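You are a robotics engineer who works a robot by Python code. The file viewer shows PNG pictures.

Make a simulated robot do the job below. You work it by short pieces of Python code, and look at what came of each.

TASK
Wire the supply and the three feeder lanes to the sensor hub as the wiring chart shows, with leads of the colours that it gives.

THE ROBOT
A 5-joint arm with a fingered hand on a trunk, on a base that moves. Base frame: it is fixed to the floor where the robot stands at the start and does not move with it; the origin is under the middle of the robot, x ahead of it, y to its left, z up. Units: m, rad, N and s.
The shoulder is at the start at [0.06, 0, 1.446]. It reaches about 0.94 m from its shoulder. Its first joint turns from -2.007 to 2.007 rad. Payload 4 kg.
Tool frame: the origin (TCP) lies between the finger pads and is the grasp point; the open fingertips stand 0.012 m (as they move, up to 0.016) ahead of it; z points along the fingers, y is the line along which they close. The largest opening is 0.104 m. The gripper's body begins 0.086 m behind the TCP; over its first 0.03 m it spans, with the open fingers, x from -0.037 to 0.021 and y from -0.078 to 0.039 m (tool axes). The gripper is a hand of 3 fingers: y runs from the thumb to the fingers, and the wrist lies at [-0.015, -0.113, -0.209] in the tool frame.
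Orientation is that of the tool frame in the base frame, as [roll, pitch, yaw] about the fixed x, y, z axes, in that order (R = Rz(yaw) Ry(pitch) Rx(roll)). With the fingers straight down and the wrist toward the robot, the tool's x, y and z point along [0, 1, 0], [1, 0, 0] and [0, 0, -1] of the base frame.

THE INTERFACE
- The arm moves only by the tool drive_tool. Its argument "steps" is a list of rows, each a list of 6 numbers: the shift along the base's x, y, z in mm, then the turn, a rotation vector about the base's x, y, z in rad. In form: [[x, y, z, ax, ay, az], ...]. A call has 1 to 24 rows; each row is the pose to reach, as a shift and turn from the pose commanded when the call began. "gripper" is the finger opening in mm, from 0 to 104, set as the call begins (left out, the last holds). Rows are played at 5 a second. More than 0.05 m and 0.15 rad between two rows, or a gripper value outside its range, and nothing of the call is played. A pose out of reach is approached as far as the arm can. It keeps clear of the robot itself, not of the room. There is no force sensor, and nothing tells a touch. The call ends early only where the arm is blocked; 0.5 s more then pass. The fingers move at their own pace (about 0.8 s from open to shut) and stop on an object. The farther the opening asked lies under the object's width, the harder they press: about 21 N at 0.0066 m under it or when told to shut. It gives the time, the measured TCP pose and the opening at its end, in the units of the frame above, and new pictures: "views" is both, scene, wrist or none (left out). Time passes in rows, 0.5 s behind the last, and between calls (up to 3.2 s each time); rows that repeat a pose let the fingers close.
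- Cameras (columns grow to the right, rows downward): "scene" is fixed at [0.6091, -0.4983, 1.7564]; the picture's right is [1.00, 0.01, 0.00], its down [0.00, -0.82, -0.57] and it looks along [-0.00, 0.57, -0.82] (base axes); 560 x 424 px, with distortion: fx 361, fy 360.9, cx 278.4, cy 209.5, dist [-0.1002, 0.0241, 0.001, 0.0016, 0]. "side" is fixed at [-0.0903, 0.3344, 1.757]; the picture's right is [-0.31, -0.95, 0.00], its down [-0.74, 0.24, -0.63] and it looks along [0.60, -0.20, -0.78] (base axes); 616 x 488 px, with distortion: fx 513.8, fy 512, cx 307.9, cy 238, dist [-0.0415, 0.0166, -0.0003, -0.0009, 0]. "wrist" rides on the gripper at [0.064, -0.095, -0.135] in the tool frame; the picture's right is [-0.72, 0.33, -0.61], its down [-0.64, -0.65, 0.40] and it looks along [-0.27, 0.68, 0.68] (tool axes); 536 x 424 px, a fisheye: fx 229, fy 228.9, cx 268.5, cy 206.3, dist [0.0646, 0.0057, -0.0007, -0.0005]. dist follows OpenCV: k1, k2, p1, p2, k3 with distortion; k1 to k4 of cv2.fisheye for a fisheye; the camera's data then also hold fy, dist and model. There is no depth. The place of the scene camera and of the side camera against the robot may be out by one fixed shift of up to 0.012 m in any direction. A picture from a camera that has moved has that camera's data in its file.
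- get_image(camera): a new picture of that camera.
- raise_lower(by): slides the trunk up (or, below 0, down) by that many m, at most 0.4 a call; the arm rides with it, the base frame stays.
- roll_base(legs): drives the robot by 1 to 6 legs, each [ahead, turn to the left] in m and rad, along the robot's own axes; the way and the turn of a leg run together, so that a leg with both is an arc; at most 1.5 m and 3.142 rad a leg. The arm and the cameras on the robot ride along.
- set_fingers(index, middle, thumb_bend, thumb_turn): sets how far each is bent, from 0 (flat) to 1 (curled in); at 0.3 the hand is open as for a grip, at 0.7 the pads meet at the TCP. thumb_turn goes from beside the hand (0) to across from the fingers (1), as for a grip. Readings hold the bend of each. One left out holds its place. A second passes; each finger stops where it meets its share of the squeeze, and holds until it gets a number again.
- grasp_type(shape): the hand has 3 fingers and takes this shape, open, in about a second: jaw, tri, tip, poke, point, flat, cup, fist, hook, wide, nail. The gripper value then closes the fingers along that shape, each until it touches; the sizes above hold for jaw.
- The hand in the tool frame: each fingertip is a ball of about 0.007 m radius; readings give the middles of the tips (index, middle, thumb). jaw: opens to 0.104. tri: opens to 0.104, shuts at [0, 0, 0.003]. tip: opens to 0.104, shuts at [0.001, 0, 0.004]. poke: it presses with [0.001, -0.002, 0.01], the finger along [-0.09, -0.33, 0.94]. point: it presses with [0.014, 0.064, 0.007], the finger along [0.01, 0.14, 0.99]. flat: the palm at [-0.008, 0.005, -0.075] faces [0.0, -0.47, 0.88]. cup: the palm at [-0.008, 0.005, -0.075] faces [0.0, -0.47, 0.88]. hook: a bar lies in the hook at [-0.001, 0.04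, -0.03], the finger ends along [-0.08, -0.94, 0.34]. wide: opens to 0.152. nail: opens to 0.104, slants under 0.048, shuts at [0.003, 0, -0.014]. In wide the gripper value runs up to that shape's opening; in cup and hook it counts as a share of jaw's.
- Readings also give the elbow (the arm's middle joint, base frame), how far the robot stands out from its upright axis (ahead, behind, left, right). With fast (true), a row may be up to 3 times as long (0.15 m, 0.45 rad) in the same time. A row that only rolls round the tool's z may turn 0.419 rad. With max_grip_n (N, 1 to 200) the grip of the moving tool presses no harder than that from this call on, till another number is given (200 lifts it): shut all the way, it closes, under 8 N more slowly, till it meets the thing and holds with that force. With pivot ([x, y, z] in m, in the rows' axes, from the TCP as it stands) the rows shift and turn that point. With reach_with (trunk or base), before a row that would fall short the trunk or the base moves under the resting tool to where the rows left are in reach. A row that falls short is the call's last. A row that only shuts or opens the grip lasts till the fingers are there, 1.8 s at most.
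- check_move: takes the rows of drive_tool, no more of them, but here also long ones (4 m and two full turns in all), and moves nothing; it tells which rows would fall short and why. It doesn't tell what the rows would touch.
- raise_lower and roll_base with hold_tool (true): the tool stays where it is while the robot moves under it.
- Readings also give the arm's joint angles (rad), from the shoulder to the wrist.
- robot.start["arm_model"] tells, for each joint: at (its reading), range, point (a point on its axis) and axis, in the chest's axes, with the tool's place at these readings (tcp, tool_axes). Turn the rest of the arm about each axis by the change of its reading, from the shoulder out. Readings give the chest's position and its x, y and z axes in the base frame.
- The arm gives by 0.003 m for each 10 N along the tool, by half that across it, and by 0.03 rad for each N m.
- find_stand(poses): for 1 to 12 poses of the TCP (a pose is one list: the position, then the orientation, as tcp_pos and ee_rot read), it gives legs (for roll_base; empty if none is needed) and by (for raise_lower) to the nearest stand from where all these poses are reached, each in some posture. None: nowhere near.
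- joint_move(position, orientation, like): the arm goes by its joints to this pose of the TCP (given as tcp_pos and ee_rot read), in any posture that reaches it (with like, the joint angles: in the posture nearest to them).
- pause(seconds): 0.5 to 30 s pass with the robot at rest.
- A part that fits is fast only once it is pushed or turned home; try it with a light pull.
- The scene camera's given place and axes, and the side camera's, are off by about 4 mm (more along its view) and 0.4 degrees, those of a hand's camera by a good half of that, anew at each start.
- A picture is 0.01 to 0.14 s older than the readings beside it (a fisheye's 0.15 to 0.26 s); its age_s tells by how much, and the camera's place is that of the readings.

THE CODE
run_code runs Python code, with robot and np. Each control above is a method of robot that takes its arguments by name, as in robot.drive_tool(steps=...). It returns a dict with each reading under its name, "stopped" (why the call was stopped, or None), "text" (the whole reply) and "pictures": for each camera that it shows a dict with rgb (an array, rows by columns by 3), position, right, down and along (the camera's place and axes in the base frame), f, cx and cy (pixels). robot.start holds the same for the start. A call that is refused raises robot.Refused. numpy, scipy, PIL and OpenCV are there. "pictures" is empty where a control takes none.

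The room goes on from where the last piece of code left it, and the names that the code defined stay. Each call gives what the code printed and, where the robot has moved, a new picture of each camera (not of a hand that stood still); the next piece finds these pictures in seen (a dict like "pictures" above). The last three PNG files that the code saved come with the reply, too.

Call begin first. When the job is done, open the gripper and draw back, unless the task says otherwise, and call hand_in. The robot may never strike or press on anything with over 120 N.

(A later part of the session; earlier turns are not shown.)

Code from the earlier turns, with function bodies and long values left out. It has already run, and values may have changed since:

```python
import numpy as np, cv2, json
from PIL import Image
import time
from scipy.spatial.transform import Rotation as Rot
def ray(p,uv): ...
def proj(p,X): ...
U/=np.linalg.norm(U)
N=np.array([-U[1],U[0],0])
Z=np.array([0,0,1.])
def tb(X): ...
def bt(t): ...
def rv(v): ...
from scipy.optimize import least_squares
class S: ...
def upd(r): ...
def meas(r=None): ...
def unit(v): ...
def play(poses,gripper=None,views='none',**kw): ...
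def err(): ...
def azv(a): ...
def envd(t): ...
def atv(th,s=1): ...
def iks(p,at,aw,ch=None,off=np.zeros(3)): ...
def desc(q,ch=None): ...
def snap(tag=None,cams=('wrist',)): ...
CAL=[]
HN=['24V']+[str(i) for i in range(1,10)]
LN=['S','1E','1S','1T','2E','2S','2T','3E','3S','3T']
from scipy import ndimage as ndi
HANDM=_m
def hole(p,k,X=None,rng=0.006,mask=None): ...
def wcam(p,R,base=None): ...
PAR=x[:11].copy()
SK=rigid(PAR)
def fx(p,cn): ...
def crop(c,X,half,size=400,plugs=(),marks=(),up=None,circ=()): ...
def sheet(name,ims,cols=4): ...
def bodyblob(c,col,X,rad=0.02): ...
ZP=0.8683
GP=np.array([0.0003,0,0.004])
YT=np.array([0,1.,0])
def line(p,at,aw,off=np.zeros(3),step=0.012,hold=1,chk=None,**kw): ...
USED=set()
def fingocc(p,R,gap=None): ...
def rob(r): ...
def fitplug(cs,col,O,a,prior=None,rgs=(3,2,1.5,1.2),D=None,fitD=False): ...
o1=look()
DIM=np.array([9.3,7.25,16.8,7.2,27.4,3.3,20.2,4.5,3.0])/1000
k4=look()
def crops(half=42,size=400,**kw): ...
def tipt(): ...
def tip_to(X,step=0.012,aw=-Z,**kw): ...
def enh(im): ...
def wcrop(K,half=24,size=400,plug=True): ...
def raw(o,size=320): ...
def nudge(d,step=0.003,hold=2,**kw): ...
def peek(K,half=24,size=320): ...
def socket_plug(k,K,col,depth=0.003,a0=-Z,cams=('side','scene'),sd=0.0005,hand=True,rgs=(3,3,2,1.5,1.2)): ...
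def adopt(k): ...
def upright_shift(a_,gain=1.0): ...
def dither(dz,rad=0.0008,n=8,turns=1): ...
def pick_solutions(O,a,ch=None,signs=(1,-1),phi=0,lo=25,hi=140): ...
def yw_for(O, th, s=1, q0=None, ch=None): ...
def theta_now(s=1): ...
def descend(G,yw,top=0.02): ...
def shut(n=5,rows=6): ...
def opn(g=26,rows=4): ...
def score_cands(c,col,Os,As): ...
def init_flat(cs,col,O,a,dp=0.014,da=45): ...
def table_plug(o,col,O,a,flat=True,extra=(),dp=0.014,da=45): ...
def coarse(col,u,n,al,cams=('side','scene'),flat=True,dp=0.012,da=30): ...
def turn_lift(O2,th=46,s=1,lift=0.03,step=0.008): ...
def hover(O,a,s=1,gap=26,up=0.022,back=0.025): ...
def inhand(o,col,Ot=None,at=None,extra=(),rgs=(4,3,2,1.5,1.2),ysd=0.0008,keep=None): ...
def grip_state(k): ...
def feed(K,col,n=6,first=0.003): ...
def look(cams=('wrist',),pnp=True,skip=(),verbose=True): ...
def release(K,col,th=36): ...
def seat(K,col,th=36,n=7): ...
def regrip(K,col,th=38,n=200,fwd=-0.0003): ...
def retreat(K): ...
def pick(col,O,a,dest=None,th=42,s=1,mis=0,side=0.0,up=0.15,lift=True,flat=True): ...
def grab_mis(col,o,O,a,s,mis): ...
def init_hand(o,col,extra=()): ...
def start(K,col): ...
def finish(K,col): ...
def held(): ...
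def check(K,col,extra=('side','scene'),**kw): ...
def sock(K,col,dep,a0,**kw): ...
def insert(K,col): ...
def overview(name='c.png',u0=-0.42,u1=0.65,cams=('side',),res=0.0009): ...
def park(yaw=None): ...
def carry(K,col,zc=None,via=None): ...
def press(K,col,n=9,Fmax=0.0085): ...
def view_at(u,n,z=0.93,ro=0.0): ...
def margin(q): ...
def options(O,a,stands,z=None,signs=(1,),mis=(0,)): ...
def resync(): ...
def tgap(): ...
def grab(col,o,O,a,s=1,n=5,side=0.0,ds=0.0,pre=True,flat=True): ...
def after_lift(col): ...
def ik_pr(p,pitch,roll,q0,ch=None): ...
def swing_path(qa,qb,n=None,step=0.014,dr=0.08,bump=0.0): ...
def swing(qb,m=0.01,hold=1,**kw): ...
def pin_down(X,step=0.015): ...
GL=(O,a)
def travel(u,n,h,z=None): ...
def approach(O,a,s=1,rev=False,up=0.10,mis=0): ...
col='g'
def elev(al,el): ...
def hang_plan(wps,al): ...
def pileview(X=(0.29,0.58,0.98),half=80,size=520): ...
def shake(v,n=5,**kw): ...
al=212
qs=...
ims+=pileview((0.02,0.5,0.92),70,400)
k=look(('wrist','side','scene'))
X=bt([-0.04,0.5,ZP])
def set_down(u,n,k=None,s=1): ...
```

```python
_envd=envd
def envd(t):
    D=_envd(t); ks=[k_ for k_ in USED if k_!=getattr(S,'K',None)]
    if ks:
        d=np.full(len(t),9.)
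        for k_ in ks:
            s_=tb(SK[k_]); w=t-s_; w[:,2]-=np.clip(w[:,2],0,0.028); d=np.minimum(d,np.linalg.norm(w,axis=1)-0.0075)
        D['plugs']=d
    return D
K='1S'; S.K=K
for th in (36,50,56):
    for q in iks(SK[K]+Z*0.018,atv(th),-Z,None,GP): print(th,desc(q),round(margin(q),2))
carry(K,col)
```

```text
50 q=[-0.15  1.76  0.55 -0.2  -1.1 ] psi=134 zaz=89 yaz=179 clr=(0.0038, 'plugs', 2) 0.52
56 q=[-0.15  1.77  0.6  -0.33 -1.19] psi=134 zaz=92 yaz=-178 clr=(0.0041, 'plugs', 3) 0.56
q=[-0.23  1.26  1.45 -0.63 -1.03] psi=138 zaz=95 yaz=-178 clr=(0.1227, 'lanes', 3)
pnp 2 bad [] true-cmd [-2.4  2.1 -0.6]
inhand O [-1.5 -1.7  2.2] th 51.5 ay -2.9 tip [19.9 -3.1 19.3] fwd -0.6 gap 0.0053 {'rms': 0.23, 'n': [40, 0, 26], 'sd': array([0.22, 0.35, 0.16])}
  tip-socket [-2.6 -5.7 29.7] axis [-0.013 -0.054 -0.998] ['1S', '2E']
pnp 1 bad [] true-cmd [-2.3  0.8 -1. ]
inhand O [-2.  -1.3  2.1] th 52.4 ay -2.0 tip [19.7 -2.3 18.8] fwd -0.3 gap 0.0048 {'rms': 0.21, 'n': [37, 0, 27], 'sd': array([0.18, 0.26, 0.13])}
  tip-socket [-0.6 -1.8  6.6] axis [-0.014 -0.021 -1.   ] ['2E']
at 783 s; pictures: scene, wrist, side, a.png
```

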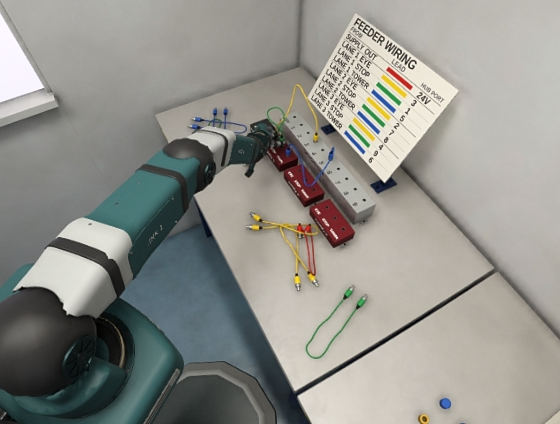

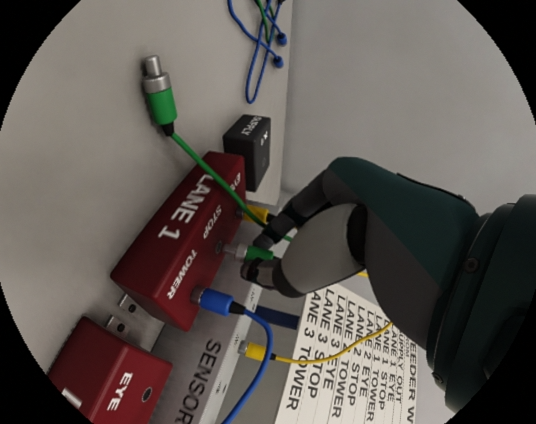

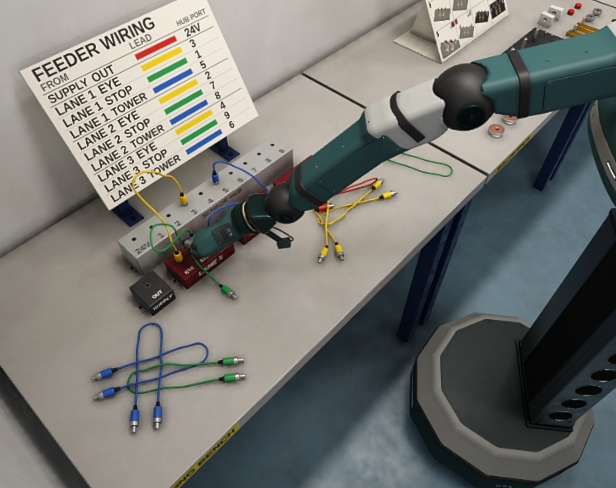

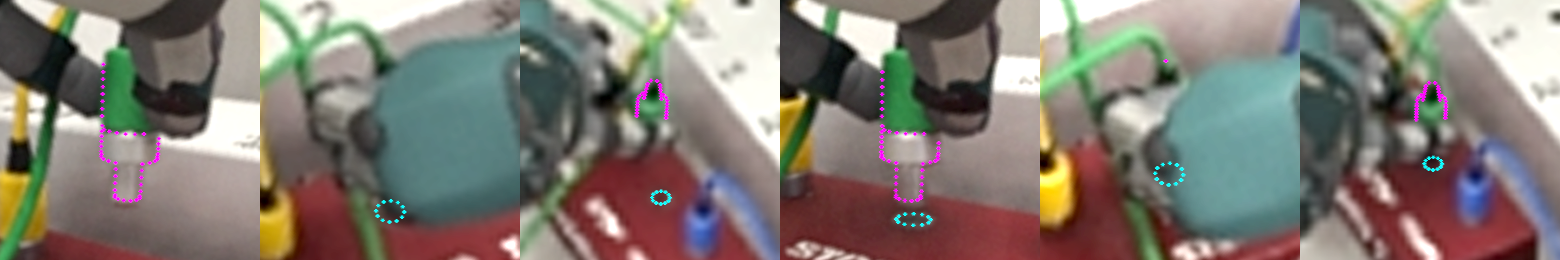

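```python
tip_to(SK[K]+Z*0.02-S.e,0.008)
upd(robot.raise_lower(by=-0.07,hold_tool=True)); print(S.r['stopped'],err(),S.r['chest position']); held()
check(K,col,keep=(0.0007,0.035))
tip_to(SK[K]+Z*0.007-S.e,0.006,hold=2); check(K,col,keep=(0.0005,0.025))
for q in iks(SK[K]+Z*0.045,atv(36),-Z,None,GP): print(desc(q),round(margin(q),2))
ok=insert(K,col)
```

```text
None (array([0. , 0.4, 0.3]), array([ 0.002, -0.001, -0.002])) [0.3223, -0.4683, 1.3723]
pnp 1 bad [] true-cmd [-1.2  0.4  0.2]
inhand O [-2.  -1.4  2.4] th 53.0 ay -2.4 tip [19.9 -2.6 18.9] fwd -0.1 gap 0.0048 {'rms': 0.23, 'n': [38, 3, 25], 'sd': array([0.18, 0.26, 0.12])}
  tip-socket [ 1.3 -0.3 21. ] axis [ 0.006 -0.008 -1.   ] ['2E']
pnp 1 bad [] true-cmd [-1.2  2.7 -0.5]
inhand O [-2.  -1.2  2.3] th 53.1 ay -2.2 tip [19.9 -2.2 18.7] fwd -0.2 gap 0.0048 {'rms': 0.2, 'n': [35, 4, 27], 'sd': array([0.15, 0.2 , 0.11])}
  tip-socket [-0.4  2.   6.3] axis [-0.007 -0.007 -1.   ] ['2E']
q=[-0.14  1.67  0.53  0.08 -0.88] psi=133 zaz=81 yaz=171 clr=(0.0202, 'plugs', 2) 0.49
 dep -0.7 lean -0,-2 give 1.4 pnp 1 al -3.2 fw 0.3 gap 6
   kinematic depth -0.0
 dep 0.0 lean -3,0 give 1.6 pnp 1 al -3.8 fw 0.2 gap 6
   kinematic depth 0.7
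 dep -0.1 lean -2,0 give 3.0 pnp 1 al -4.1 fw -0.4 gap 5
   kinematic depth 0.6
NOT SEATED 1S
at 798 s; pictures: scene, wrist, side, b.png
```

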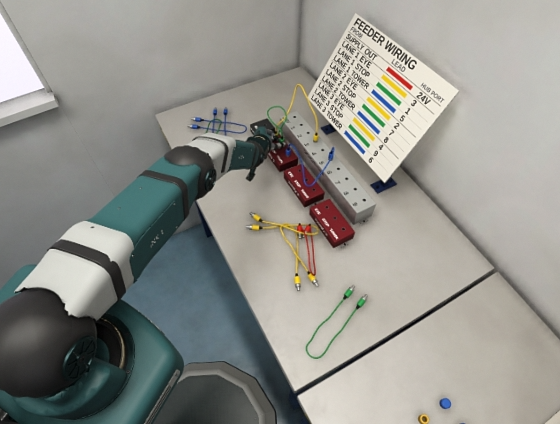

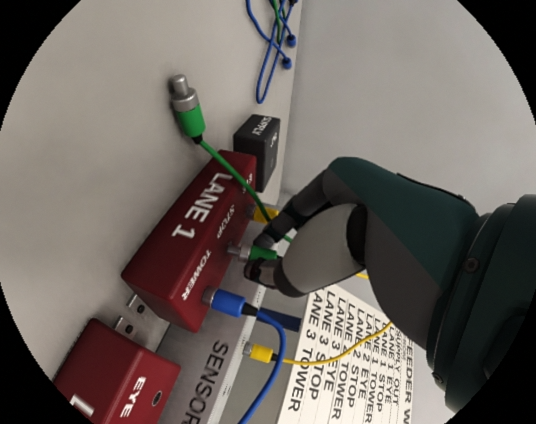

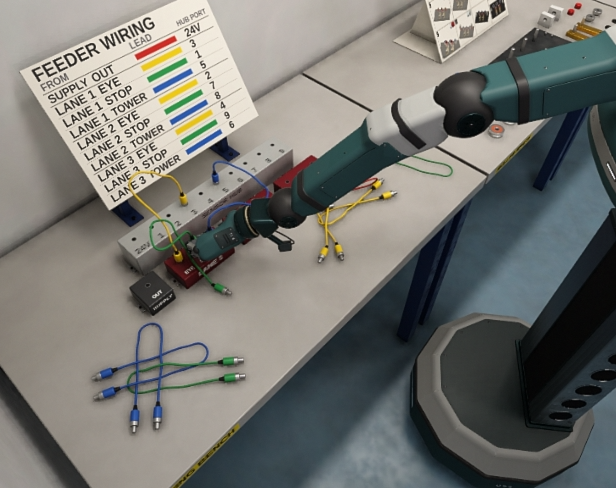

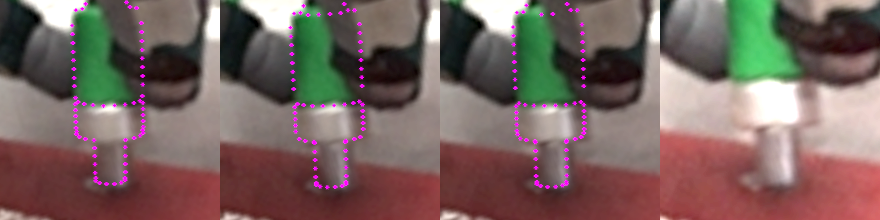

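```python
nudge(Z*0.013,hold=1); held()
ang=PAR[4]; UU=np.cos(ang)*U+np.sin(ang)*N; NN=np.cos(ang)*N-np.sin(ang)*U
def plane_patch(c,X,e1,e2,h1,h2,res=0.00033):
    g1=np.arange(-int(h1/res),int(h1/res)+1)*res; g2=np.arange(-int(h2/res),int(h2/res)+1)*res; A,B=np.meshgrid(g1,g2)
    Y=X+A[...,None]*e1+B[...,None]*e2; uv=proj(c,Y.reshape(-1,3)).reshape(A.shape+(2,)).astype(np.float32)
    ok=(uv[...,0]>3)&(uv[...,0]<532)&(uv[...,1]>3)&(uv[...,1]<420)&(np.hypot(uv[...,0]-268,uv[...,1]-206)<262)
    good=ok.all() and not HANDM[uv[...,1].astype(int),uv[...,0].astype(int)].any()
    return cv2.remap(c['rgb'],uv[...,0],uv[...,1],cv2.INTER_CUBIC),good
def best_views(X,e1,e2,h1,h2,n=4):
    nr=np.cross(e1,e2); out=[]
    for o_ in CAL:
        c=o_['w']; v=c['position']-X; d=np.linalg.norm(v)
        if v@c['along']>0 or v@nr<=0: continue
        im,g=plane_patch(c,X,e1,e2,h1,h2)
        if g: out.append((d/np.sqrt(v@nr/d)/(v@nr/d)**0.5,im,c))
    out.sort(key=lambda t:t[0]); return out[:n]
def ncc(a,b): a=a-a.mean(); b=b-b.mean(); return (a*b).sum()/np.sqrt((a*a).sum()*(b*b).sum())
# depth of the front faces from agreement between views
for nm,k_,dn,dz in [('lane1','1S',0.0445,0.018),('lane2','2S',0.0445,0.018),('lane3','3S',0.0445,0.018),('hub','4',0.0445,0.02),('sup','S',0.0445,0.018)]:
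    sc_=[]; ds=np.arange(dn-0.005,dn+0.005,0.0005)
    for d in ds:
        X=SK[k_]-NN*d-Z*dz+(UU*0.022 if nm=='hub' else 0); vs=best_views(X,UU,Z,0.03 if nm!='sup' else 0.022,0.011,6); g=[cv2.GaussianBlur(v[1][...,1].astype(np.float32),(0,0),2) for v in vs]
        sc_.append(np.mean([ncc(g[i],g[j]) for i in range(len(g)) for j in range(i)]) if len(g)>1 else 0)
    print(nm,len(vs),'front at %.4f'%ds[np.argmax(sc_)],round(max(sc_),3))
rows=[]
for X,e1,e2,h1,h2 in [(SK['2S']-NN*0.022,UU,NN,0.07,0.03),(SK['2S']-NN*0.0445-Z*0.018,UU,Z,0.07,0.02),(SK['4']+UU*0.022-NN*0.022,UU,NN,0.07,0.03),(SK['4']+UU*0.022-NN*0.0445-Z*0.018,UU,Z,0.07,0.02)]:
    rows.append(np.hstack([v[1][::-1] for v in best_views(X,e1,e2,h1,h2,2)]))
Image.fromarray(np.vstack(rows)).save('a.png')
```

```text
lane1 6 front at 0.0450 0.906
lane2 6 front at 0.0440 0.688
lane3 6 front at 0.0450 0.526
hub 6 front at 0.0455 0.947
sup 6 front at 0.0450 0.891
at 800 s; pictures: scene, wrist, side, a.png
```

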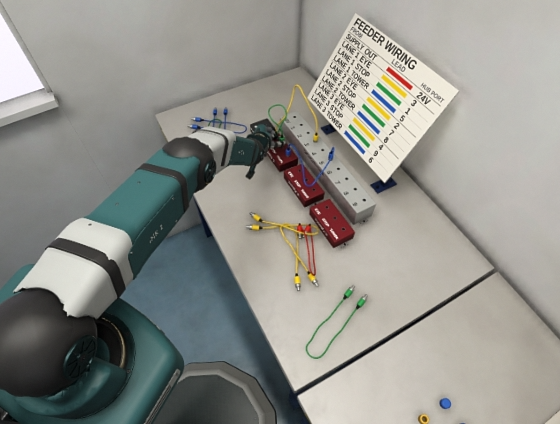

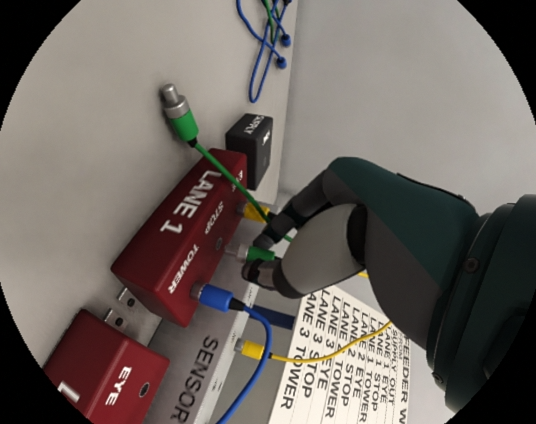

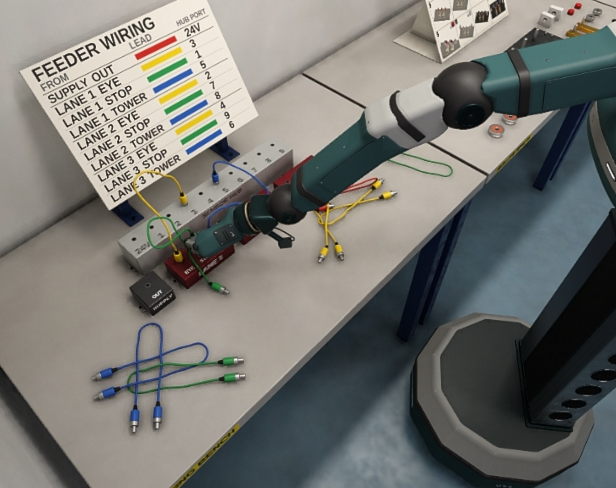

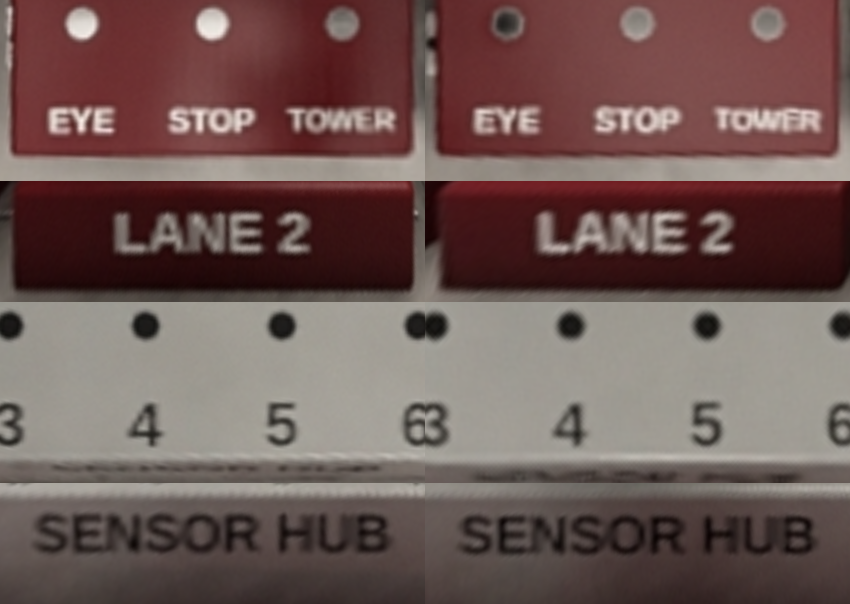

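```python
LM=[]
def addlm(nm,X,e1,e2,h1,h2):
    vs=best_views(X,e1,e2,h1,h2,3)
    if not vs: print('none',nm); return
    gs=[v[1][...,1].astype(np.float32) for v in vs if v[0]<vs[0][0]*1.35]; T=np.mean([(g-g.mean())/g.std() for g in gs],0)
    LM.append(dict(nm=nm,X=X,e1=e1,e2=e2,h1=h1,h2=h2,T=T))
for k_ in LN: addlm('t'+k_,SK[k_]-NN*0.0325,UU,NN,0.0205 if k_[-1]=='T' else 0.018,0.0075)
for k_ in HN: addlm('t'+k_,SK[k_]-NN*0.033,UU,NN,0.018 if k_=='24V' else 0.011,0.0092)
for k_ in ('1S','2S','3S'):
    for du in(-0.018,0.018): addlm('f'+k_+'%+d'%(du*1000),SK[k_]-NN*0.045-Z*0.0165+UU*du,UU,Z,0.019,0.0105)
for du in(-0.04,0,0.04): addlm('fh%+d'%(du*1000),(SK['4']+SK['5'])/2-NN*0.045-Z*0.016+UU*du,UU,Z,0.021,0.0105)
addlm('fS',SK['S']-NN*0.045-Z*0.0165,UU,Z,0.025,0.009)
def lmatch(c,L,rg=6):
    X,e1,e2=L['X'],L['e1'],L['e2']; nr=np.cross(e1,e2); v=c['position']-X; d=np.linalg.norm(v); co=v@nr/d
    if d>0.36 or co<0.16 or v@c['along']>0: return None
    cs=proj(c,np.array([X+e1*L['h1']*i+e2*L['h2']*j for i in(-1,0,1) for j in(-1,0,1)]))
    lo=np.floor(cs.min(0)).astype(int); hi=np.ceil(cs.max(0)).astype(int)+1
    if lo[0]-rg<1 or lo[1]-rg<1 or hi[0]+rg>535 or hi[1]+rg>423 or np.hypot(cs[:,0]-268,cs[:,1]-206).max()>258 or HANDM[cs[:,1].astype(int),cs[:,0].astype(int)].any(): return None
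    xs=np.arange(lo[0]*3-1,hi[0]*3-1)/3; ys=np.arange(lo[1]*3-1,hi[1]*3-1)/3; A,B=np.meshgrid(xs,ys); dr=ray(c,np.c_[A.ravel(),B.ravel()])
    Y=c['position']+dr*((-v@nr)/(dr@nr))[:,None]-X; T=L['T']; ix=(Y@e1)/0.00033+T.shape[1]//2; iy=(Y@e2)/0.00033+T.shape[0]//2
    ins=((ix>=0)&(ix<=T.shape[1]-1)&(iy>=0)&(iy<=T.shape[0]-1)).reshape(A.shape)
    val=ndi.map_coordinates(T,[iy,ix],order=1,mode='nearest').reshape(A.shape); val=ndi.gaussian_filter(val,1.2)[1::3,1::3].astype(np.float32); m=ins[1::3,1::3]
    if m.sum()<35: return None
    I=c['rgb'][lo[1]-rg:hi[1]+rg,lo[0]-rg:hi[0]+rg,1].astype(np.float32); mf=m.astype(np.float32); t=(val-val[m].mean())*mf; n=m.sum()
    s1=cv2.matchTemplate(I,mf,cv2.TM_CCORR); s2=cv2.matchTemplate(I*I,mf,cv2.TM_CCORR)
    cc=cv2.matchTemplate(I,t,cv2.TM_CCORR)/np.sqrt(np.maximum(s2-s1*s1/n,1)*(t*t).sum())
    y,x_=np.unravel_index(cc.argmax(),cc.shape)
    if not(0<y<cc.shape[0]-1 and 0<x_<cc.shape[1]-1): return None
    sh=np.array([x_-rg,y-rg],float); yy,xx=np.nonzero(m); tv=val[m]; Ic=ndi.spline_filter(I,3)
    def f(s_):
        iv=ndi.map_coordinates(Ic,[yy+rg+s_[1],xx+rg+s_[0]],order=3,prefilter=False,mode='nearest'); iv=iv-iv.mean(); t0=tv-tv.mean(); return iv/np.linalg.norm(iv)-t0/np.linalg.norm(t0)
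    s=least_squares(f,sh+1e-3,diff_step=None,max_nfev=8,x_scale=1.0,jac=lambda s_:np.c_[(f(s_+[.05,0])-f(s_-[.05,0]))*10,(f(s_+[0,.05])-f(s_-[0,.05]))*10])
    return proj(c,X)+s.x,1-0.5*(s.fun**2).sum()
def fixpose(rgbcam,p,R,skip=(),sp=0.001):
    c=wcam(p,R,rgbcam); ob=[]
    for k in HN+LN:
        if k in USED or k in skip: continue
        h=hole(c,k,rng=0.007)
        if h and h[1]>(0.94 if k!='S' else 0.88) and h[2]>0.2 and h[3]<0.42: ob.append((k,SK[k],h[0],0.12))
    for L in LM:
        m=lmatch(c,L)
        if m and m[1]>0.8: ob.append((L['nm'],L['X'],m[0],0.15 if m[1]>0.9 else 0.3))
    bad=[]
    if ob:
        Xs=np.array([o_[1] for o_ in ob]); uvs=np.array([o_[2] for o_ in ob]); sg=np.array([o_[3] for o_ in ob])[:,None]
        def f(y,cau):
            r_=((proj(wcam(p+y[:3],rv(y[3:])@R,c),Xs).reshape(-1,2)-uvs)/sg).ravel()
            r_=np.sign(r_)*2*np.sqrt(np.log1p(r_*r_/4)+1e-18) if cau else 2*rob(r_/2)
            return np.r_[r_,y[:3]/sp,y[3:]/0.002]
        s=least_squares(f,np.zeros(6),x_scale=0.001,args=(False,)); s=least_squares(f,s.x,x_scale=0.001,args=(True,))
        p=p+s.x[:3]; R=rv(s.x[3:])@R; c=wcam(p,R,c); rs=np.linalg.norm(proj(c,Xs).reshape(-1,2)-uvs,axis=1); bad=[ob[i][0] for i in np.where(rs>0.5)[0]]; S.rs=rs
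    return p,R,c,ob,bad
t0=time.time()
for o_ in S.log[-7:]+[CAL[0],CAL[3]]:
    pm,Rm=meas(o_['r']); p,R,c,ob,bad=fixpose(o_['wrist'],pm,Rm)
    print(len(ob),bad,'rms %.2f'%np.median(S.rs),'true-cmd',np.round(tb(p-o_['pc'])*1000,1),'true-meas',np.round(tb(p-pm)*1000,1),[x_[0] for x_ in ob][:9])
print(time.time()-t0)
```

```text
12 [] rms 0.14 true-cmd [-2.5  1.9 -0.5] true-meas [-0.2  1.  -0.2] ['1S', '2E', 'tS', 't1E', 't1S', 't1T', 't3', 't4', 'f1S-18']
10 [] rms 0.27 true-cmd [-2.3  1.  -1.1] true-meas [-0.2  0.3  0.1] ['2E', 'tS', 't1E', 't1S', 't1T', 't4', 'f1S-18', 'f1S+18', 'fh-40']
12 ['t3'] rms 0.25 true-cmd [-1.   1.3 -0.1] true-meas [-0.7  1.1 -0.3] ['1S', '2E', 'tS', 't1E', 't1S', 't1T', 't3', 't4', 'f1S-18']
8 ['tS'] rms 0.15 true-cmd [-1.4  2.  -0.1] true-meas [-0.  -1.   0.2] ['2E', 'tS', 't1S', 't1T', 'f1S-18', 'f1S+18', 'fh-40', 'fS']
8 [] rms 0.21 true-cmd [-0.3  2.   1.3] true-meas [-0.8  0.3 -0.8] ['2E', 'tS', 't1S', 't1T', 'f1S-18', 'f1S+18', 'fh-40', 'fS']
8 [] rms 0.14 true-cmd [-1.2  1.9  2.1] true-meas [-1.3  0.3  1.4] ['2E', 'tS', 't1S', 't1T', 'f1S-18', 'f1S+18', 'fh-40', 'fS']
8 [] rms 0.26 true-cmd [-1.2  2.1  3.2] true-meas [-1.   0.1  0.2] ['2E', 'tS', 't1S', 't1T', 'f1S-18', 'f1S+18', 'fh-40', 'fS']
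32 [] rms 0.09 true-cmd [-2.2  3.5 -1.1] true-meas [-0.   0.3 -0.1] ['1', '2', '7', '8', '9', '1S', '2E', '2S', '2T']
31 [] rms 0.09 true-cmd [-2.   2.  -1.5] true-meas [-0.7  0.4  0.3] ['24V', '1', '2', '4', '6', '7', '8', 'S', '1S']
2.8391594886779785
at 800 s; pictures: none, as the robot has not moved
```

```python
def look(cams=('wrist',),pnp=True,skip=(),verbose=True):
    o=snap(None,cams); pm,Rm=meas(); d=pm-S.pc
    p=S.pc+(0.9 if getattr(S,'loaded',False) else 0.65)*d; R=rv(0.75*Rot.from_matrix(Rm@S.Rc.T).as_rotvec())@S.Rc
    c=wcam(p,R,o['wrist']); ob=[]
    if pnp:
        p,R,c,ob,bad=fixpose(o['wrist'],p,R,skip)
        if verbose and ob: print('pnp',len(ob),'bad',bad,'true-cmd',np.round(tb(p-S.pc)*1000,1))
    o['w']=c;o['p']=p;o['R']=R;o['nob']=len(ob);o['ob']=ob
    for cn in('side','scene'):
        if cn in o: o[cn]=fx(o[cn],cn)
    return o
def check(K,col,extra=('side','scene'),**kw):
    k=look(('wrist',)+tuple(extra)); O_,a_=inhand(k,col,extra=extra,**kw)
    S.e=k['p']-S.pc; S.d=O_+a_*DIM[4]-SK[K]; S.k=k
    print('  tip-socket',np.round(tb(S.d)*1000,1),'axis',np.round(tb(a_),3)); return k
def touch_offset(K,col):
    k=S.k; c=dict(S.views[0]); c.pop('zmin',None)
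    def pr(O_,a_): return np.r_[((O_+a_*DIM[4])[2]-SK[K][2]+0.0003)/0.00015,(k['R'].T@(O_-k['p'])-S.Ot)/0.002,(k['R'].T@a_-S.at)/0.06]
    O_,a_=fitplug([c],col,S.plug[0],S.plug[1],pr,rgs=(3,2,1.5,1.2)); d=O_+a_*DIM[4]-SK[K]; d[2]=0; return d
def start(K,col,bias=None):
    S.ims=[]; bias=np.zeros(3) if bias is None else bias
    for attempt in range(3):
        for i in range(2):
            if np.linalg.norm(S.d[:2])<0.001 and attempt==0: break
            tip_to(SK[K]+Z*0.0065-S.e,0.004,hold=2); check(K,col,keep=(0.0005,0.025))
            if np.linalg.norm(S.d[:2])<0.001: break
        e0=S.e.copy(); S.e0=e0
        tip_to(SK[K]+Z*0.0008-S.e+bias,0.003,hold=1); S.loaded=True; al0=grip_state(S.k)[0]; z0=S.pc[2]-0.0008
        dither(0.0036,0.0007); a_,al,fw=sock(K,col,0.002,-Z)
        if S.dep>0.0006: break
        d=touch_offset(K,col); print('   missed; tip off',np.round(tb(d)*1000,1)); bias=bias-d*min(1,0.003/np.linalg.norm(d))
        S.loaded=False; nudge(Z*0.009,hold=1); held(); check(K,col,keep=(0.001,0.05))
    else: return False
    for i in range(4):
        kin=(z0-S.pc[2])-(S.e[2]-e0[2])-(al0-al)
        if S.dep>0.0036 and kin>0.002: break
        if abs(fw)>0.004 or al<al0-0.003 or S.e[2]-e0[2]>0.004 or i==3: break
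        d=upright_shift(a_,0.6); d*=min(1,0.0012/(np.linalg.norm(d)+1e-9)); nudge(d,hold=0); dither(0.0016,0.0006); a_,al,fw=sock(K,col,S.dep+0.001,a_,rgs=(4,3,2,1.5,1.2))
    print('   kinematic depth %.1f'%(kin*1000)); S.loaded=False; return S.dep>0.0026 and kin>0.0015
r=upd(robot.raise_lower(by=-0.06,hold_tool=True)); print(r['text'][:200],r['chest position'],err()); held()
check(K,col,keep=(0.001,0.05))
ok=insert(K,col)
```

```text
time_s: 801.3
tcp_pos: [0.612, 0.3393, 0.9317]
ee_rot: [3.076, 0.926, -2.701]
finger_gap: 0.0054
shape: tip
bend: [0.65, 0.98, 0.67, 1.0]
fingertips: [[0.0008, 0.0112, 0.0046], [-0.0085, -0.0027, -0.0 [0.3225, -0.4695, 1.3153] (array([ 1. ,  0.1, -0.6]), array([ 0.001,  0.001, -0.004]))
pnp 8 bad [] true-cmd [-0.3  2.3  0.6]
inhand O [-2.8 -1.   1.9] th 53.9 ay -3.5 tip [19.3 -2.7 18. ] fwd 0.2 gap 0.0054 {'rms': 0.21, 'n': [32, 5, 29], 'sd': array([0.21, 0.29, 0.13])}
  tip-socket [ 2.3 -0.   9. ] axis [ 0.02  -0.016 -1.   ]
pnp 8 bad [] true-cmd [-0.6  1.9 -0.2]
inhand O [-2.9 -1.   1.8] th 53.9 ay -3.7 tip [19.2 -2.8 18. ] fwd 0.2 gap 0.0054 {'rms': 0.19, 'n': [26, 8, 28], 'sd': array([0.15, 0.19, 0.11])}
  tip-socket [-0.2 -0.6  5.8] axis [ 0.004 -0.003 -1.   ]
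 dep -0.3 lean -2,-0 give 1.9 pnp 8 al -3.9 fw -0.5 gap 4
   missed; tip off [-1.   2.1  0. ]
Traceback (most recent call last):
  File "code82", line 43, in <module>
    ok=insert(K,col)
  File "code55", line 10, in insert
    ok=start(K,col)
  File "code82", line 33, in start
    S.loaded=False; nudge(Z*0.009,hold=1); held(); check(K,col,keep=(0.001,0.05))
                                           ~~~~^^
  File "code54", line 3, in held
    g=S.r['finger_gap']; assert 0.0042<g<0.0135,('lost',g)
                                ^^^^^^^^^^^^^^^
AssertionError: ('lost', 0.0036)
at 808 s; pictures: scene, wrist, side
```

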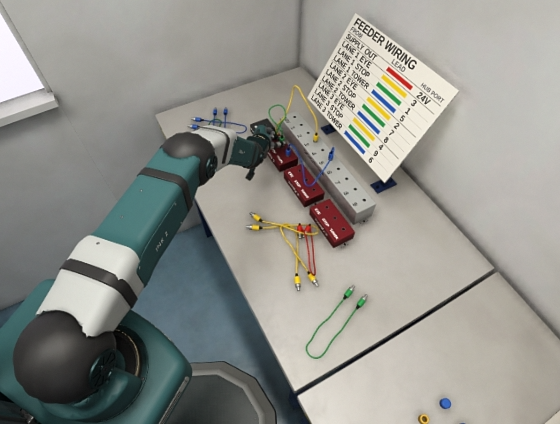

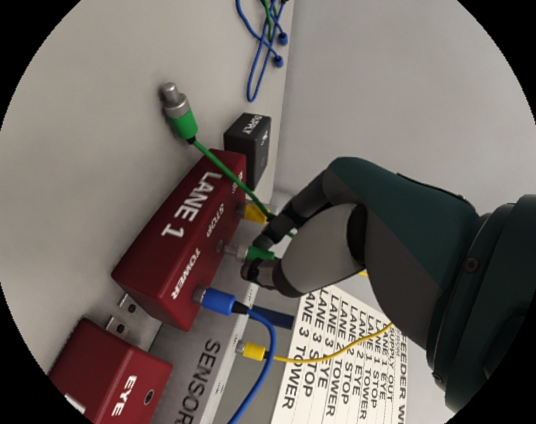

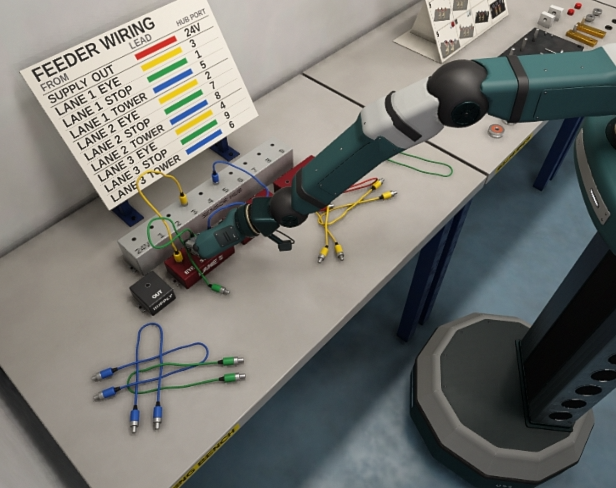

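```python
def held():
    g=tgap(); assert 0.005<g<0.0145,('lost',g,S.r['finger_gap'])
print(tgap()); miss=S.ims[-1]
check(K,col,keep=(0.001,0.05)); im0=wcrop(K,size=330)
def insert(K,col,bias=None):
    S.K=K
    try:
        ok=start(K,col,bias)
        if ok: ok=finish(K,col)
    finally:
        ims=S.ims if len(S.ims)<=6 else [S.ims[i] for i in np.linspace(0,len(S.ims)-1,6).round().astype(int)]
        sheet('b.png',ims+[enh(crop(S.k['w'],SK[K]+Z*0.012,24,220,up=Z))],7)
    print('SEATED' if ok else 'NOT SEATED',K); return ok
def press(K,col,n=9,Fmax=0.0085):
    S.loaded=True; a_=S.plug[1]; al0,fw=grip_state(S.k); al=al0; last=S.dep
    for i in range(n):
        d=upright_shift(a_,0.7); m=np.linalg.norm(d); d*=min(1,0.0015/(m+1e-9))
        nudge(d,hold=0); dither(0.002 if m<0.0016 else 0.0007,0.0006); a_,al,fw=sock(K,col,S.dep+0.001,a_,rgs=(5,4,3,2,1.5,1.2)); F=S.e[2]-S.e0[2]
        if S.dep>0.0089 and S.dep-last<0.0005 and F>0.005: break
        if S.dep>0.0097 and F>0.005: break
        if al<-0.005 or abs(fw)>0.0045 or tgap()<0.004 or F>Fmax: break
        last=S.dep
    S.loaded=False
sheet('a.png',[cv2.resize(miss,(330,330)),im0])
ok=insert(K,col,bt([0.001,-0.0021,0]))
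```

```text
0.0101
pnp 9 bad [] true-cmd [-0.7  1.8  0.2]
inhand O [-2.9 -1.4  2. ] th 53.3 ay -3.0 tip [19.  -2.8 18.3] fwd -0.3 gap 0.0036 {'rms': 0.18, 'n': [25, 7, 29], 'sd': array([0.21, 0.29, 0.14])}
  tip-socket [-0.1  0.4  6.4] axis [-0.014  0.01  -1.   ]
 dep -0.9 lean 1,-3 give 2.3 pnp 8 al -4.6 fw 0.3 gap 3
   missed; tip off [-0.3 -0.1  0. ]
pnp 9 bad [] true-cmd [-0.6  2.3 -0.4]
inhand O [-2.9 -1.3  1.9] th 54.1 ay -2.8 tip [19.3 -2.7 17.9] fwd -0.7 gap 0.0023 {'rms': 0.2, 'n': [32, 6, 28], 'sd': array([0.21, 0.3 , 0.13])}
  tip-socket [ 1.  -2.1  5.8] axis [-0.004 -0.013 -1.   ]
pnp 9 bad [] true-cmd [-0.1  2.  -0.2]
inhand O [-2.9 -1.4  1.9] th 54.2 ay -2.7 tip [19.3 -2.7 17.9] fwd -0.6 gap 0.0023 {'rms': 0.18, 'n': [30, 8, 29], 'sd': array([0.15, 0.19, 0.11])}
  tip-socket [ 0.5 -0.4  6.6] axis [-0.001 -0.007 -1.   ]
 dep -0.8 lean -0,-3 give 2.0 pnp 8 al -4.2 fw -0.5 gap 1
   missed; tip off [0.2 0.4 0. ]
pnp 9 bad ['fh-40'] true-cmd [0.1 1.2 0.4]
inhand O [-2.7 -1.8  2.3] th 53.6 ay -3.8 tip [19.3 -3.6 18.5] fwd -0.6 gap 0.0 {'rms': 0.22, 'n': [28, 8, 26], 'sd': array([0.21, 0.29, 0.14])}
  tip-socket [ 2.4 -2.3  6.4] axis [ 0.019  0.009 -1.   ]
pnp 9 bad [] true-cmd [0.1 2.  0. ]
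inhand O [-2.8 -1.9  2.4] th 53.5 ay -3.8 tip [19.2 -3.7 18.6] fwd -0.6 gap 0.0 {'rms': 0.2, 'n': [30, 7, 29], 'sd': array([0.15, 0.19, 0.11])}
  tip-socket [0.1 1.  6.2] axis [-0.003  0.004 -1.   ]
 dep -0.6 lean -3,-3 give 1.9 pnp 8 al -4.7 fw -0.1 gap 0
   missed; tip off [-0.1 -0.6  0. ]
pnp 8 bad [] true-cmd [-0.4  1.7  0.5]
inhand O [-3.4 -1.8  2.3] th 52.4 ay -4.9 tip [18.2 -4.2 18.9] fwd -0.8 gap 0.0 {'rms': 0.19, 'n': [33, 8, 28], 'sd': array([0.2 , 0.29, 0.13])}
  tip-socket [ 1.1 -1.7  7.2] axis [ 0.017  0.023 -1.   ]
NOT SEATED 1S
at 827 s; pictures: scene, wrist, side, a.png, b.png
```

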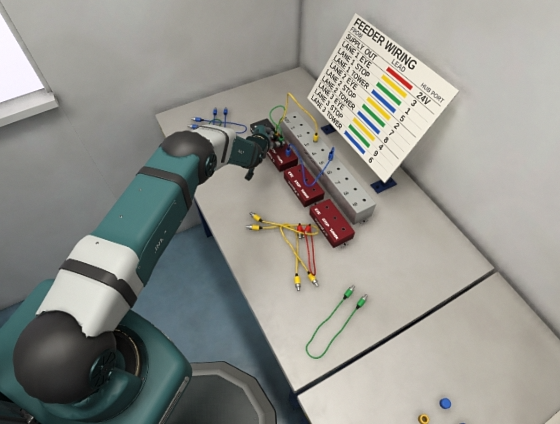

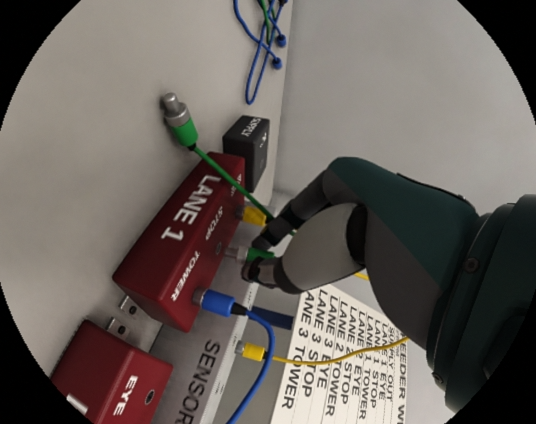

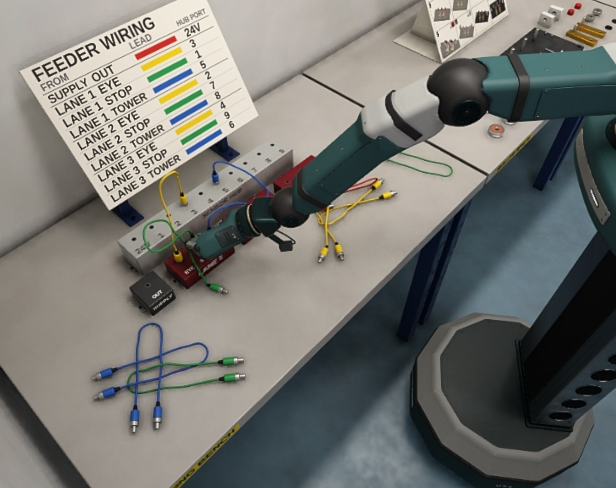

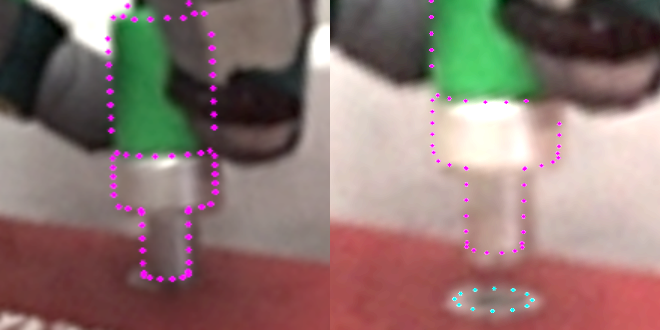

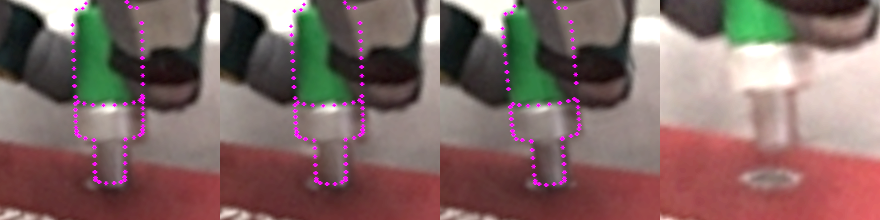

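```python
tl=[o_ for o_ in S.log[-14:] if 'side' in o_ and (o_['p']+o_['R']@tipt()-SK[K])[2]<0.002]
print(len(tl),tgap(),S.r['fingertips'],S.r['bend'])
ims=[];i2=[]
for o_ in tl[-4:]+[S.log[-1]]:
    ims.append(enh(crop(o_['w'],SK[K]+Z*0.006,14,320,up=Z,circ=[(SK[K],0.005)])))
    i2.append(enh(crop(o_['scene'],SK[K]+Z*0.02,14,320,up=Z,marks=[SK[K]+Z*h for h in(0,0.038,0.048)])))
    print(np.round(tb(o_['p']+o_['R']@tipt()-SK[K])*1000,1))
sheet('a.png',ims+i2,5)
```

```text
6 0.008499999999999999 [[0.0008, 0.0098, 0.006], [-0.0096, -0.0034, -0.0548], [-0.0025, -0.0132, 0.0045]] [0.63, 0.98, 0.69, 1.0]
[ 1.3  1.5 -0.6]
[ 2.6 -0.8 -0.4]
[ 2.9 -0.6 -0.4]
[ 0.7 -1.4 -0.3]
[ 1.1 -1.7  7.2]
at 827 s; pictures: a.png
```

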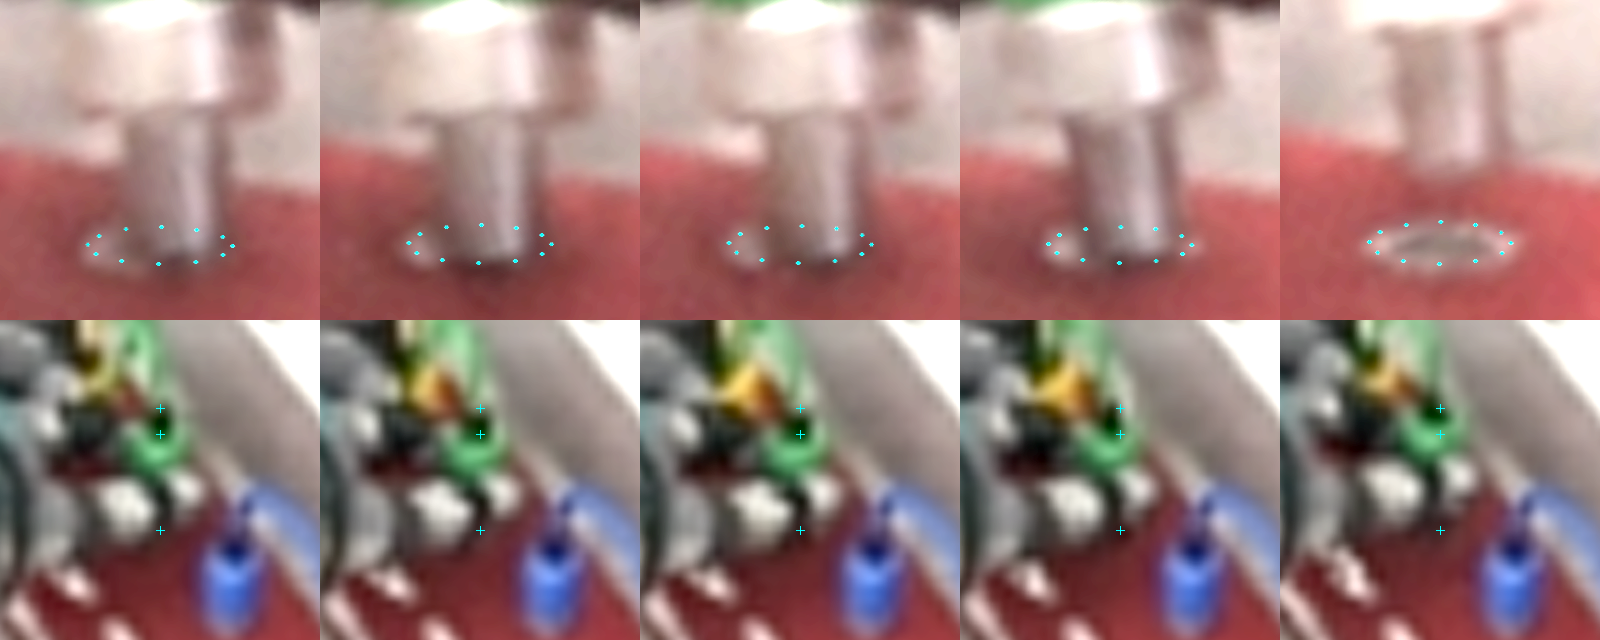

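```python
def plug_rect(c,O,a,s0=-0.012,s1=0.034,w=0.012,res=0.0001):
    v=unit(c['position']-O); e2=unit(np.cross(a,v)); 
    if proj(c,O+e2*0.001) is None: pass
    ss=np.arange(s0,s1,res); ts=np.arange(-w,w+1e-9,res); T_,S_=np.meshgrid(ts,ss); X=O+S_[...,None]*a-T_[...,None]*e2
    uv=proj(c,X.reshape(-1,3)).reshape(T_.shape+(2,)).astype(np.float32); return cv2.remap(c['rgb'],uv[...,0],uv[...,1],cv2.INTER_CUBIC),ss,ts,-e2
ims=[]
def draw_rect(c,O,a):
    im,ss,ts,e2=plug_rect(c,O,a); im=enh(im)
    for t in(-7.3,-3.75,0,3.75,7.3):
        for y in range(0,im.shape[0],12): cv2.circle(im,(int(120+t*10),y),1,(255,0,255),-1)
    for s_ in(9.3,17.5,28.3): cv2.line(im,(0,int(120+s_*10)),(14,int(120+s_*10)),(0,255,255),1); cv2.line(im,(226,int(120+s_*10)),(240,int(120+s_*10)),(0,255,255),1)
    return im
ims.append(draw_rect(S.k['w'],*S.plug))
cands=[(o_,) for o_ in S.log if 'w' in o_]
O_,a_=GL; ims.append(draw_rect(o1['w'],bt([-0.0495,0.6158,ZP]),azv(181)))
O_,a_,c_=table_plug(S.log[[i for i,o_ in enumerate(S.log) if o_ is o1][0]-1],'b',bt([-0.0495,0.6158,ZP]),azv(181)); ims.append(draw_rect(c_,O_,a_))
for kk,Ot_,th_,ay_ in [(k4,(-1.2,-2,4.6),53.5,0.5)]:
    ims.append(draw_rect(kk['w'],kk['p']+kk['R']@np.array(Ot_)/1000,kk['R']@unit([np.sin(np.radians(th_)),np.radians(ay_),np.cos(np.radians(th_))])))
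ims.append(draw_rect(S.log[-3]['w'],S.log[-3]['p']+S.log[-3]['R']@S.Ot,S.log[-3]['R']@S.at))
Image.fromarray(np.hstack(ims)).resize((1500,575)).save('a.png')
```

```text
plug [-0.0496  0.6159  0.8683] az 180.5 a_z -0.001 score 13.8 {'rms': 0.25, 'n': [74], 'sd': array([0.08, 0.1 , 0.1 ])}
at 827 s; pictures: a.png
```

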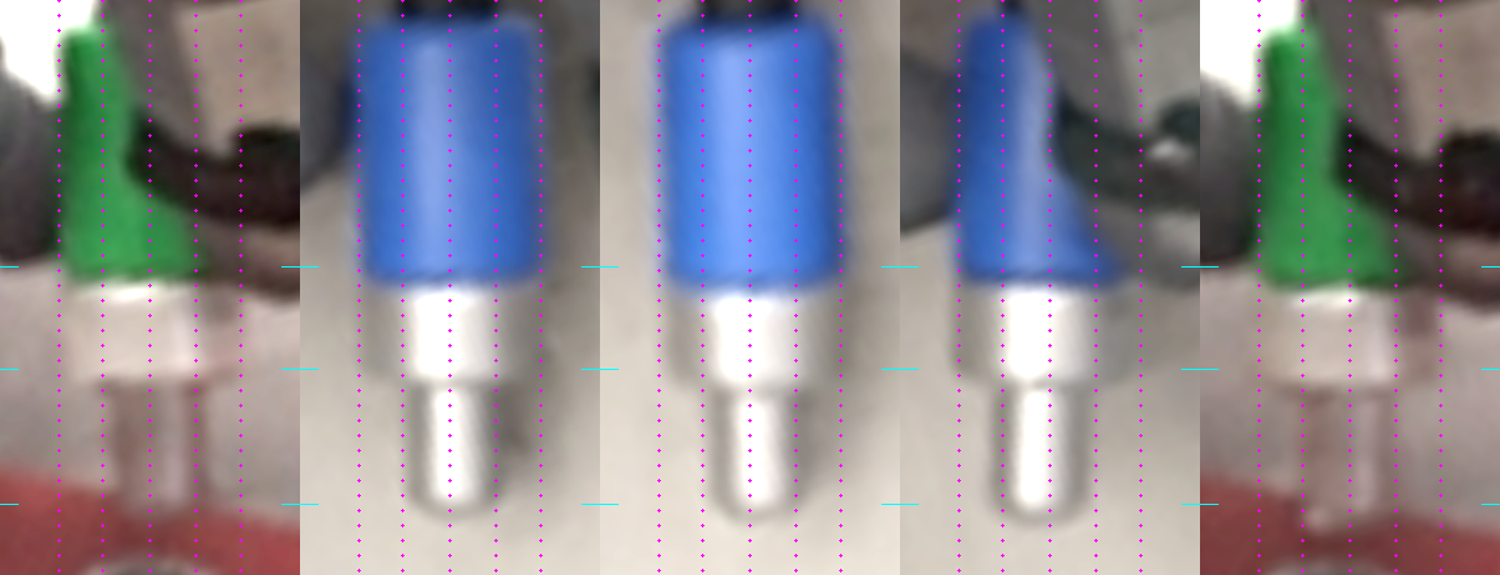

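```python
DIM[5]=0.00368; DIM[3]=0.0071
def pin_lateral(c,O,a):
    im,ss,ts,e2=plug_rect(c,O,a,0.008,0.028); im=im.astype(np.float32); ds=np.arange(-16,17); sc_=np.zeros(len(ds))
    for s0,s1,r_,w in[(0.020,0.0228,37,1),(0.0228,0.0255,37,1),(0.0115,0.016,71,0.7)]:
        pr=im[(ss>=s0)&(ss<s1)].mean(0); g=np.linalg.norm(ndi.gaussian_filter1d(pr,3.0,axis=0,order=1),axis=1); g=np.minimum(g,np.percentile(g,92))+0.05
        v=np.sqrt(g[120+ds-r_]*g[120+ds+r_]); sc_+=w*v
    sc_=ndi.gaussian_filter1d(sc_,1.5)*np.exp(-0.5*(ds/22)**2); i=sc_.argmax(); return ds[i]*1e-4,e2,sc_[i]/np.mean(sc_)
def check(K,col,extra=('side','scene'),**kw):
    k=look(('wrist',)+tuple(extra)); O_,a_=inhand(k,col,extra=extra,**kw)
    dl,e2,qual=pin_lateral(k['w'],O_,a_)
    if abs(dl)<0.00155 and qual>1.15:
        a_=unit(a_+e2*dl*0.6/0.022); O_=O_+e2*dl*0.4; S.Ot=k['R'].T@(O_-k['p']); S.at=k['R'].T@a_; S.plug=(O_,a_)
    S.e=k['p']-S.pc; S.d=O_+a_*DIM[4]-SK[K]; S.k=k
    print('  lat %.1f q %.2f tip-socket'%(dl*1000,qual),np.round(tb(S.d)*1000,1),'axis',np.round(tb(a_),3)); return k
def touch_offset(K,col):
    k=S.k; c=dict(S.views[0]); c.pop('zmin',None)
    def pr(O_,a_): return np.r_[((O_+a_*DIM[4])[2]-SK[K][2]-0.0006)/0.0003,(k['R'].T@(O_-k['p'])-S.Ot)/0.001,(k['R'].T@a_-S.at)/0.04]
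    O_,a_=fitplug([c],col,S.plug[0],S.plug[1],pr,rgs=(3,2,1.5,1.2)); dl,e2,qual=pin_lateral(k['w'],O_,a_); d=O_+a_*DIM[4]-SK[K]+e2*dl; d[2]=0; return d
def start(K,col,bias=None):
    S.ims=[]; bias=np.zeros(3) if bias is None else bias
    for attempt in range(3):
        for i in range(2):
            if np.linalg.norm(S.d[:2])<0.0008 and attempt==0: break
            tip_to(SK[K]+Z*0.0065-S.e,0.004,hold=2); check(K,col,keep=(0.0005,0.025))
            if np.linalg.norm(S.d[:2])<0.001: break
        e0=S.e.copy(); S.e0=e0
        tip_to(SK[K]+Z*0.0014-S.e+bias,0.003,hold=1); S.loaded=True; al0=grip_state(S.k)[0]; z0=S.pc[2]-0.0014
        dither(0.0016,0.0009); dither(0.002,0.0007); a_,al,fw=sock(K,col,0.0015,-Z)
        if S.dep>0.0004: break
        d=touch_offset(K,col); print('   missed; tip off',np.round(tb(d)*1000,1)); bias=bias-d*min(1,0.002/np.linalg.norm(d))
        S.loaded=False; nudge(Z*0.009,hold=1); held(); check(K,col,keep=(0.001,0.05))
    else: return False
    for i in range(5):
        kin=(z0-S.pc[2])-(S.e[2]-e0[2])-(al0-al)
        if S.dep>0.0036 and kin>0.002: break
        if abs(fw)>0.004 or al<al0-0.003 or S.e[2]-e0[2]>0.004 or i==4: break
        d=upright_shift(a_,0.6); d*=min(1,0.0012/(np.linalg.norm(d)+1e-9)); nudge(d,hold=0); dither(0.0016,0.0006); a_,al,fw=sock(K,col,S.dep+0.001,a_,rgs=(4,3,2,1.5,1.2))
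    print('   kinematic depth %.1f'%(kin*1000)); S.loaded=False; return S.dep>0.0026 and kin>0.0015
check(K,col,keep=(0.001,0.05)); sheet('a.png',[draw_rect(S.k['w'],*S.plug)])
ok=insert(K,col)
```

```text
pnp 8 bad [] true-cmd [-0.4  1.7  0.5]
inhand O [-3.4 -1.8  2.4] th 51.3 ay -6.3 tip [17.8 -4.8 19.4] fwd -0.6 gap 0.0 {'rms': 0.19, 'n': [32, 8, 28], 'sd': array([0.21, 0.29, 0.14])}
  lat 0.1 q 1.87 tip-socket [ 1.8 -1.   7.2] axis [ 0.043  0.043 -0.998]
pnp 8 bad [] true-cmd [0.3 1.8 0.3]
inhand O [-3.4 -1.9  2.4] th 51.2 ay -6.3 tip [17.8 -4.9 19.5] fwd -0.6 gap 0.0 {'rms': 0.17, 'n': [26, 0, 29], 'sd': array([0.16, 0.2 , 0.13])}
  lat 0.0 q 1.77 tip-socket [0.7 0.  6.3] axis [-0.    -0.002 -1.   ]
 dep 0.8 lean -0,-5 give 1.1 pnp 8 al -4.5 fw -1.3 gap 0
 dep 1.8 lean -4,-2 give 1.4 pnp 8 al -4.6 fw -1.4 gap 0
 dep 2.5 lean -3,1 give 2.3 pnp 7 al -4.6 fw -1.2 gap 0
 dep 3.1 lean -1,-1 give 2.8 pnp 7 al -5.2 fw -1.6 gap 0
 dep 3.4 lean -0,0 give 3.0 pnp 7 al -5.7 fw -1.5 gap 0
   kinematic depth 3.9
 dep 4.0 lean -3,4 give 0.3 pnp 10 al 18.0 fw 1.1 gap 26
 dep 3.7 lean -1,3 give -0.1 pnp 10 al 1.5 fw -1.3 gap 26
 dep 3.8 lean -3,4 give -0.7 pnp 10 al 1.9 fw -0.8 gap 26
shut gap 0.0057
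 dep 3.5 lean -0,2 give -0.6 pnp 10 al 1.2 fw -1.0 gap 6
 dep 3.6 lean -1,0 give 0.9 pnp 11 al 0.9 fw -0.6 gap 6
 dep 3.7 lean 0,-1 give 1.6 pnp 11 al -0.3 fw -1.5 gap 6
 dep 4.1 lean 0,-1 give 3.1 pnp 11 al -0.3 fw -1.6 gap 6
 dep 4.8 lean -1,2 give 4.6 pnp 12 al 0.1 fw -1.5 gap 6
 dep 5.4 lean -2,1 give 5.7 pnp 12 al 0.4 fw -1.8 gap 6
 dep 5.6 lean -0,1 give 6.9 pnp 12 al -0.2 fw -1.8 gap 6
 dep 10.0 lean -2,2 give 5.5 pnp 12 al 0.8 fw -0.6 gap 6
 dep 9.7 lean -1,0 give -1.0 pnp 8 al 22.8 fw -1.9 gap 28
SEATED 1S
at 885 s; pictures: scene, wrist, side, a.png, b.png
```

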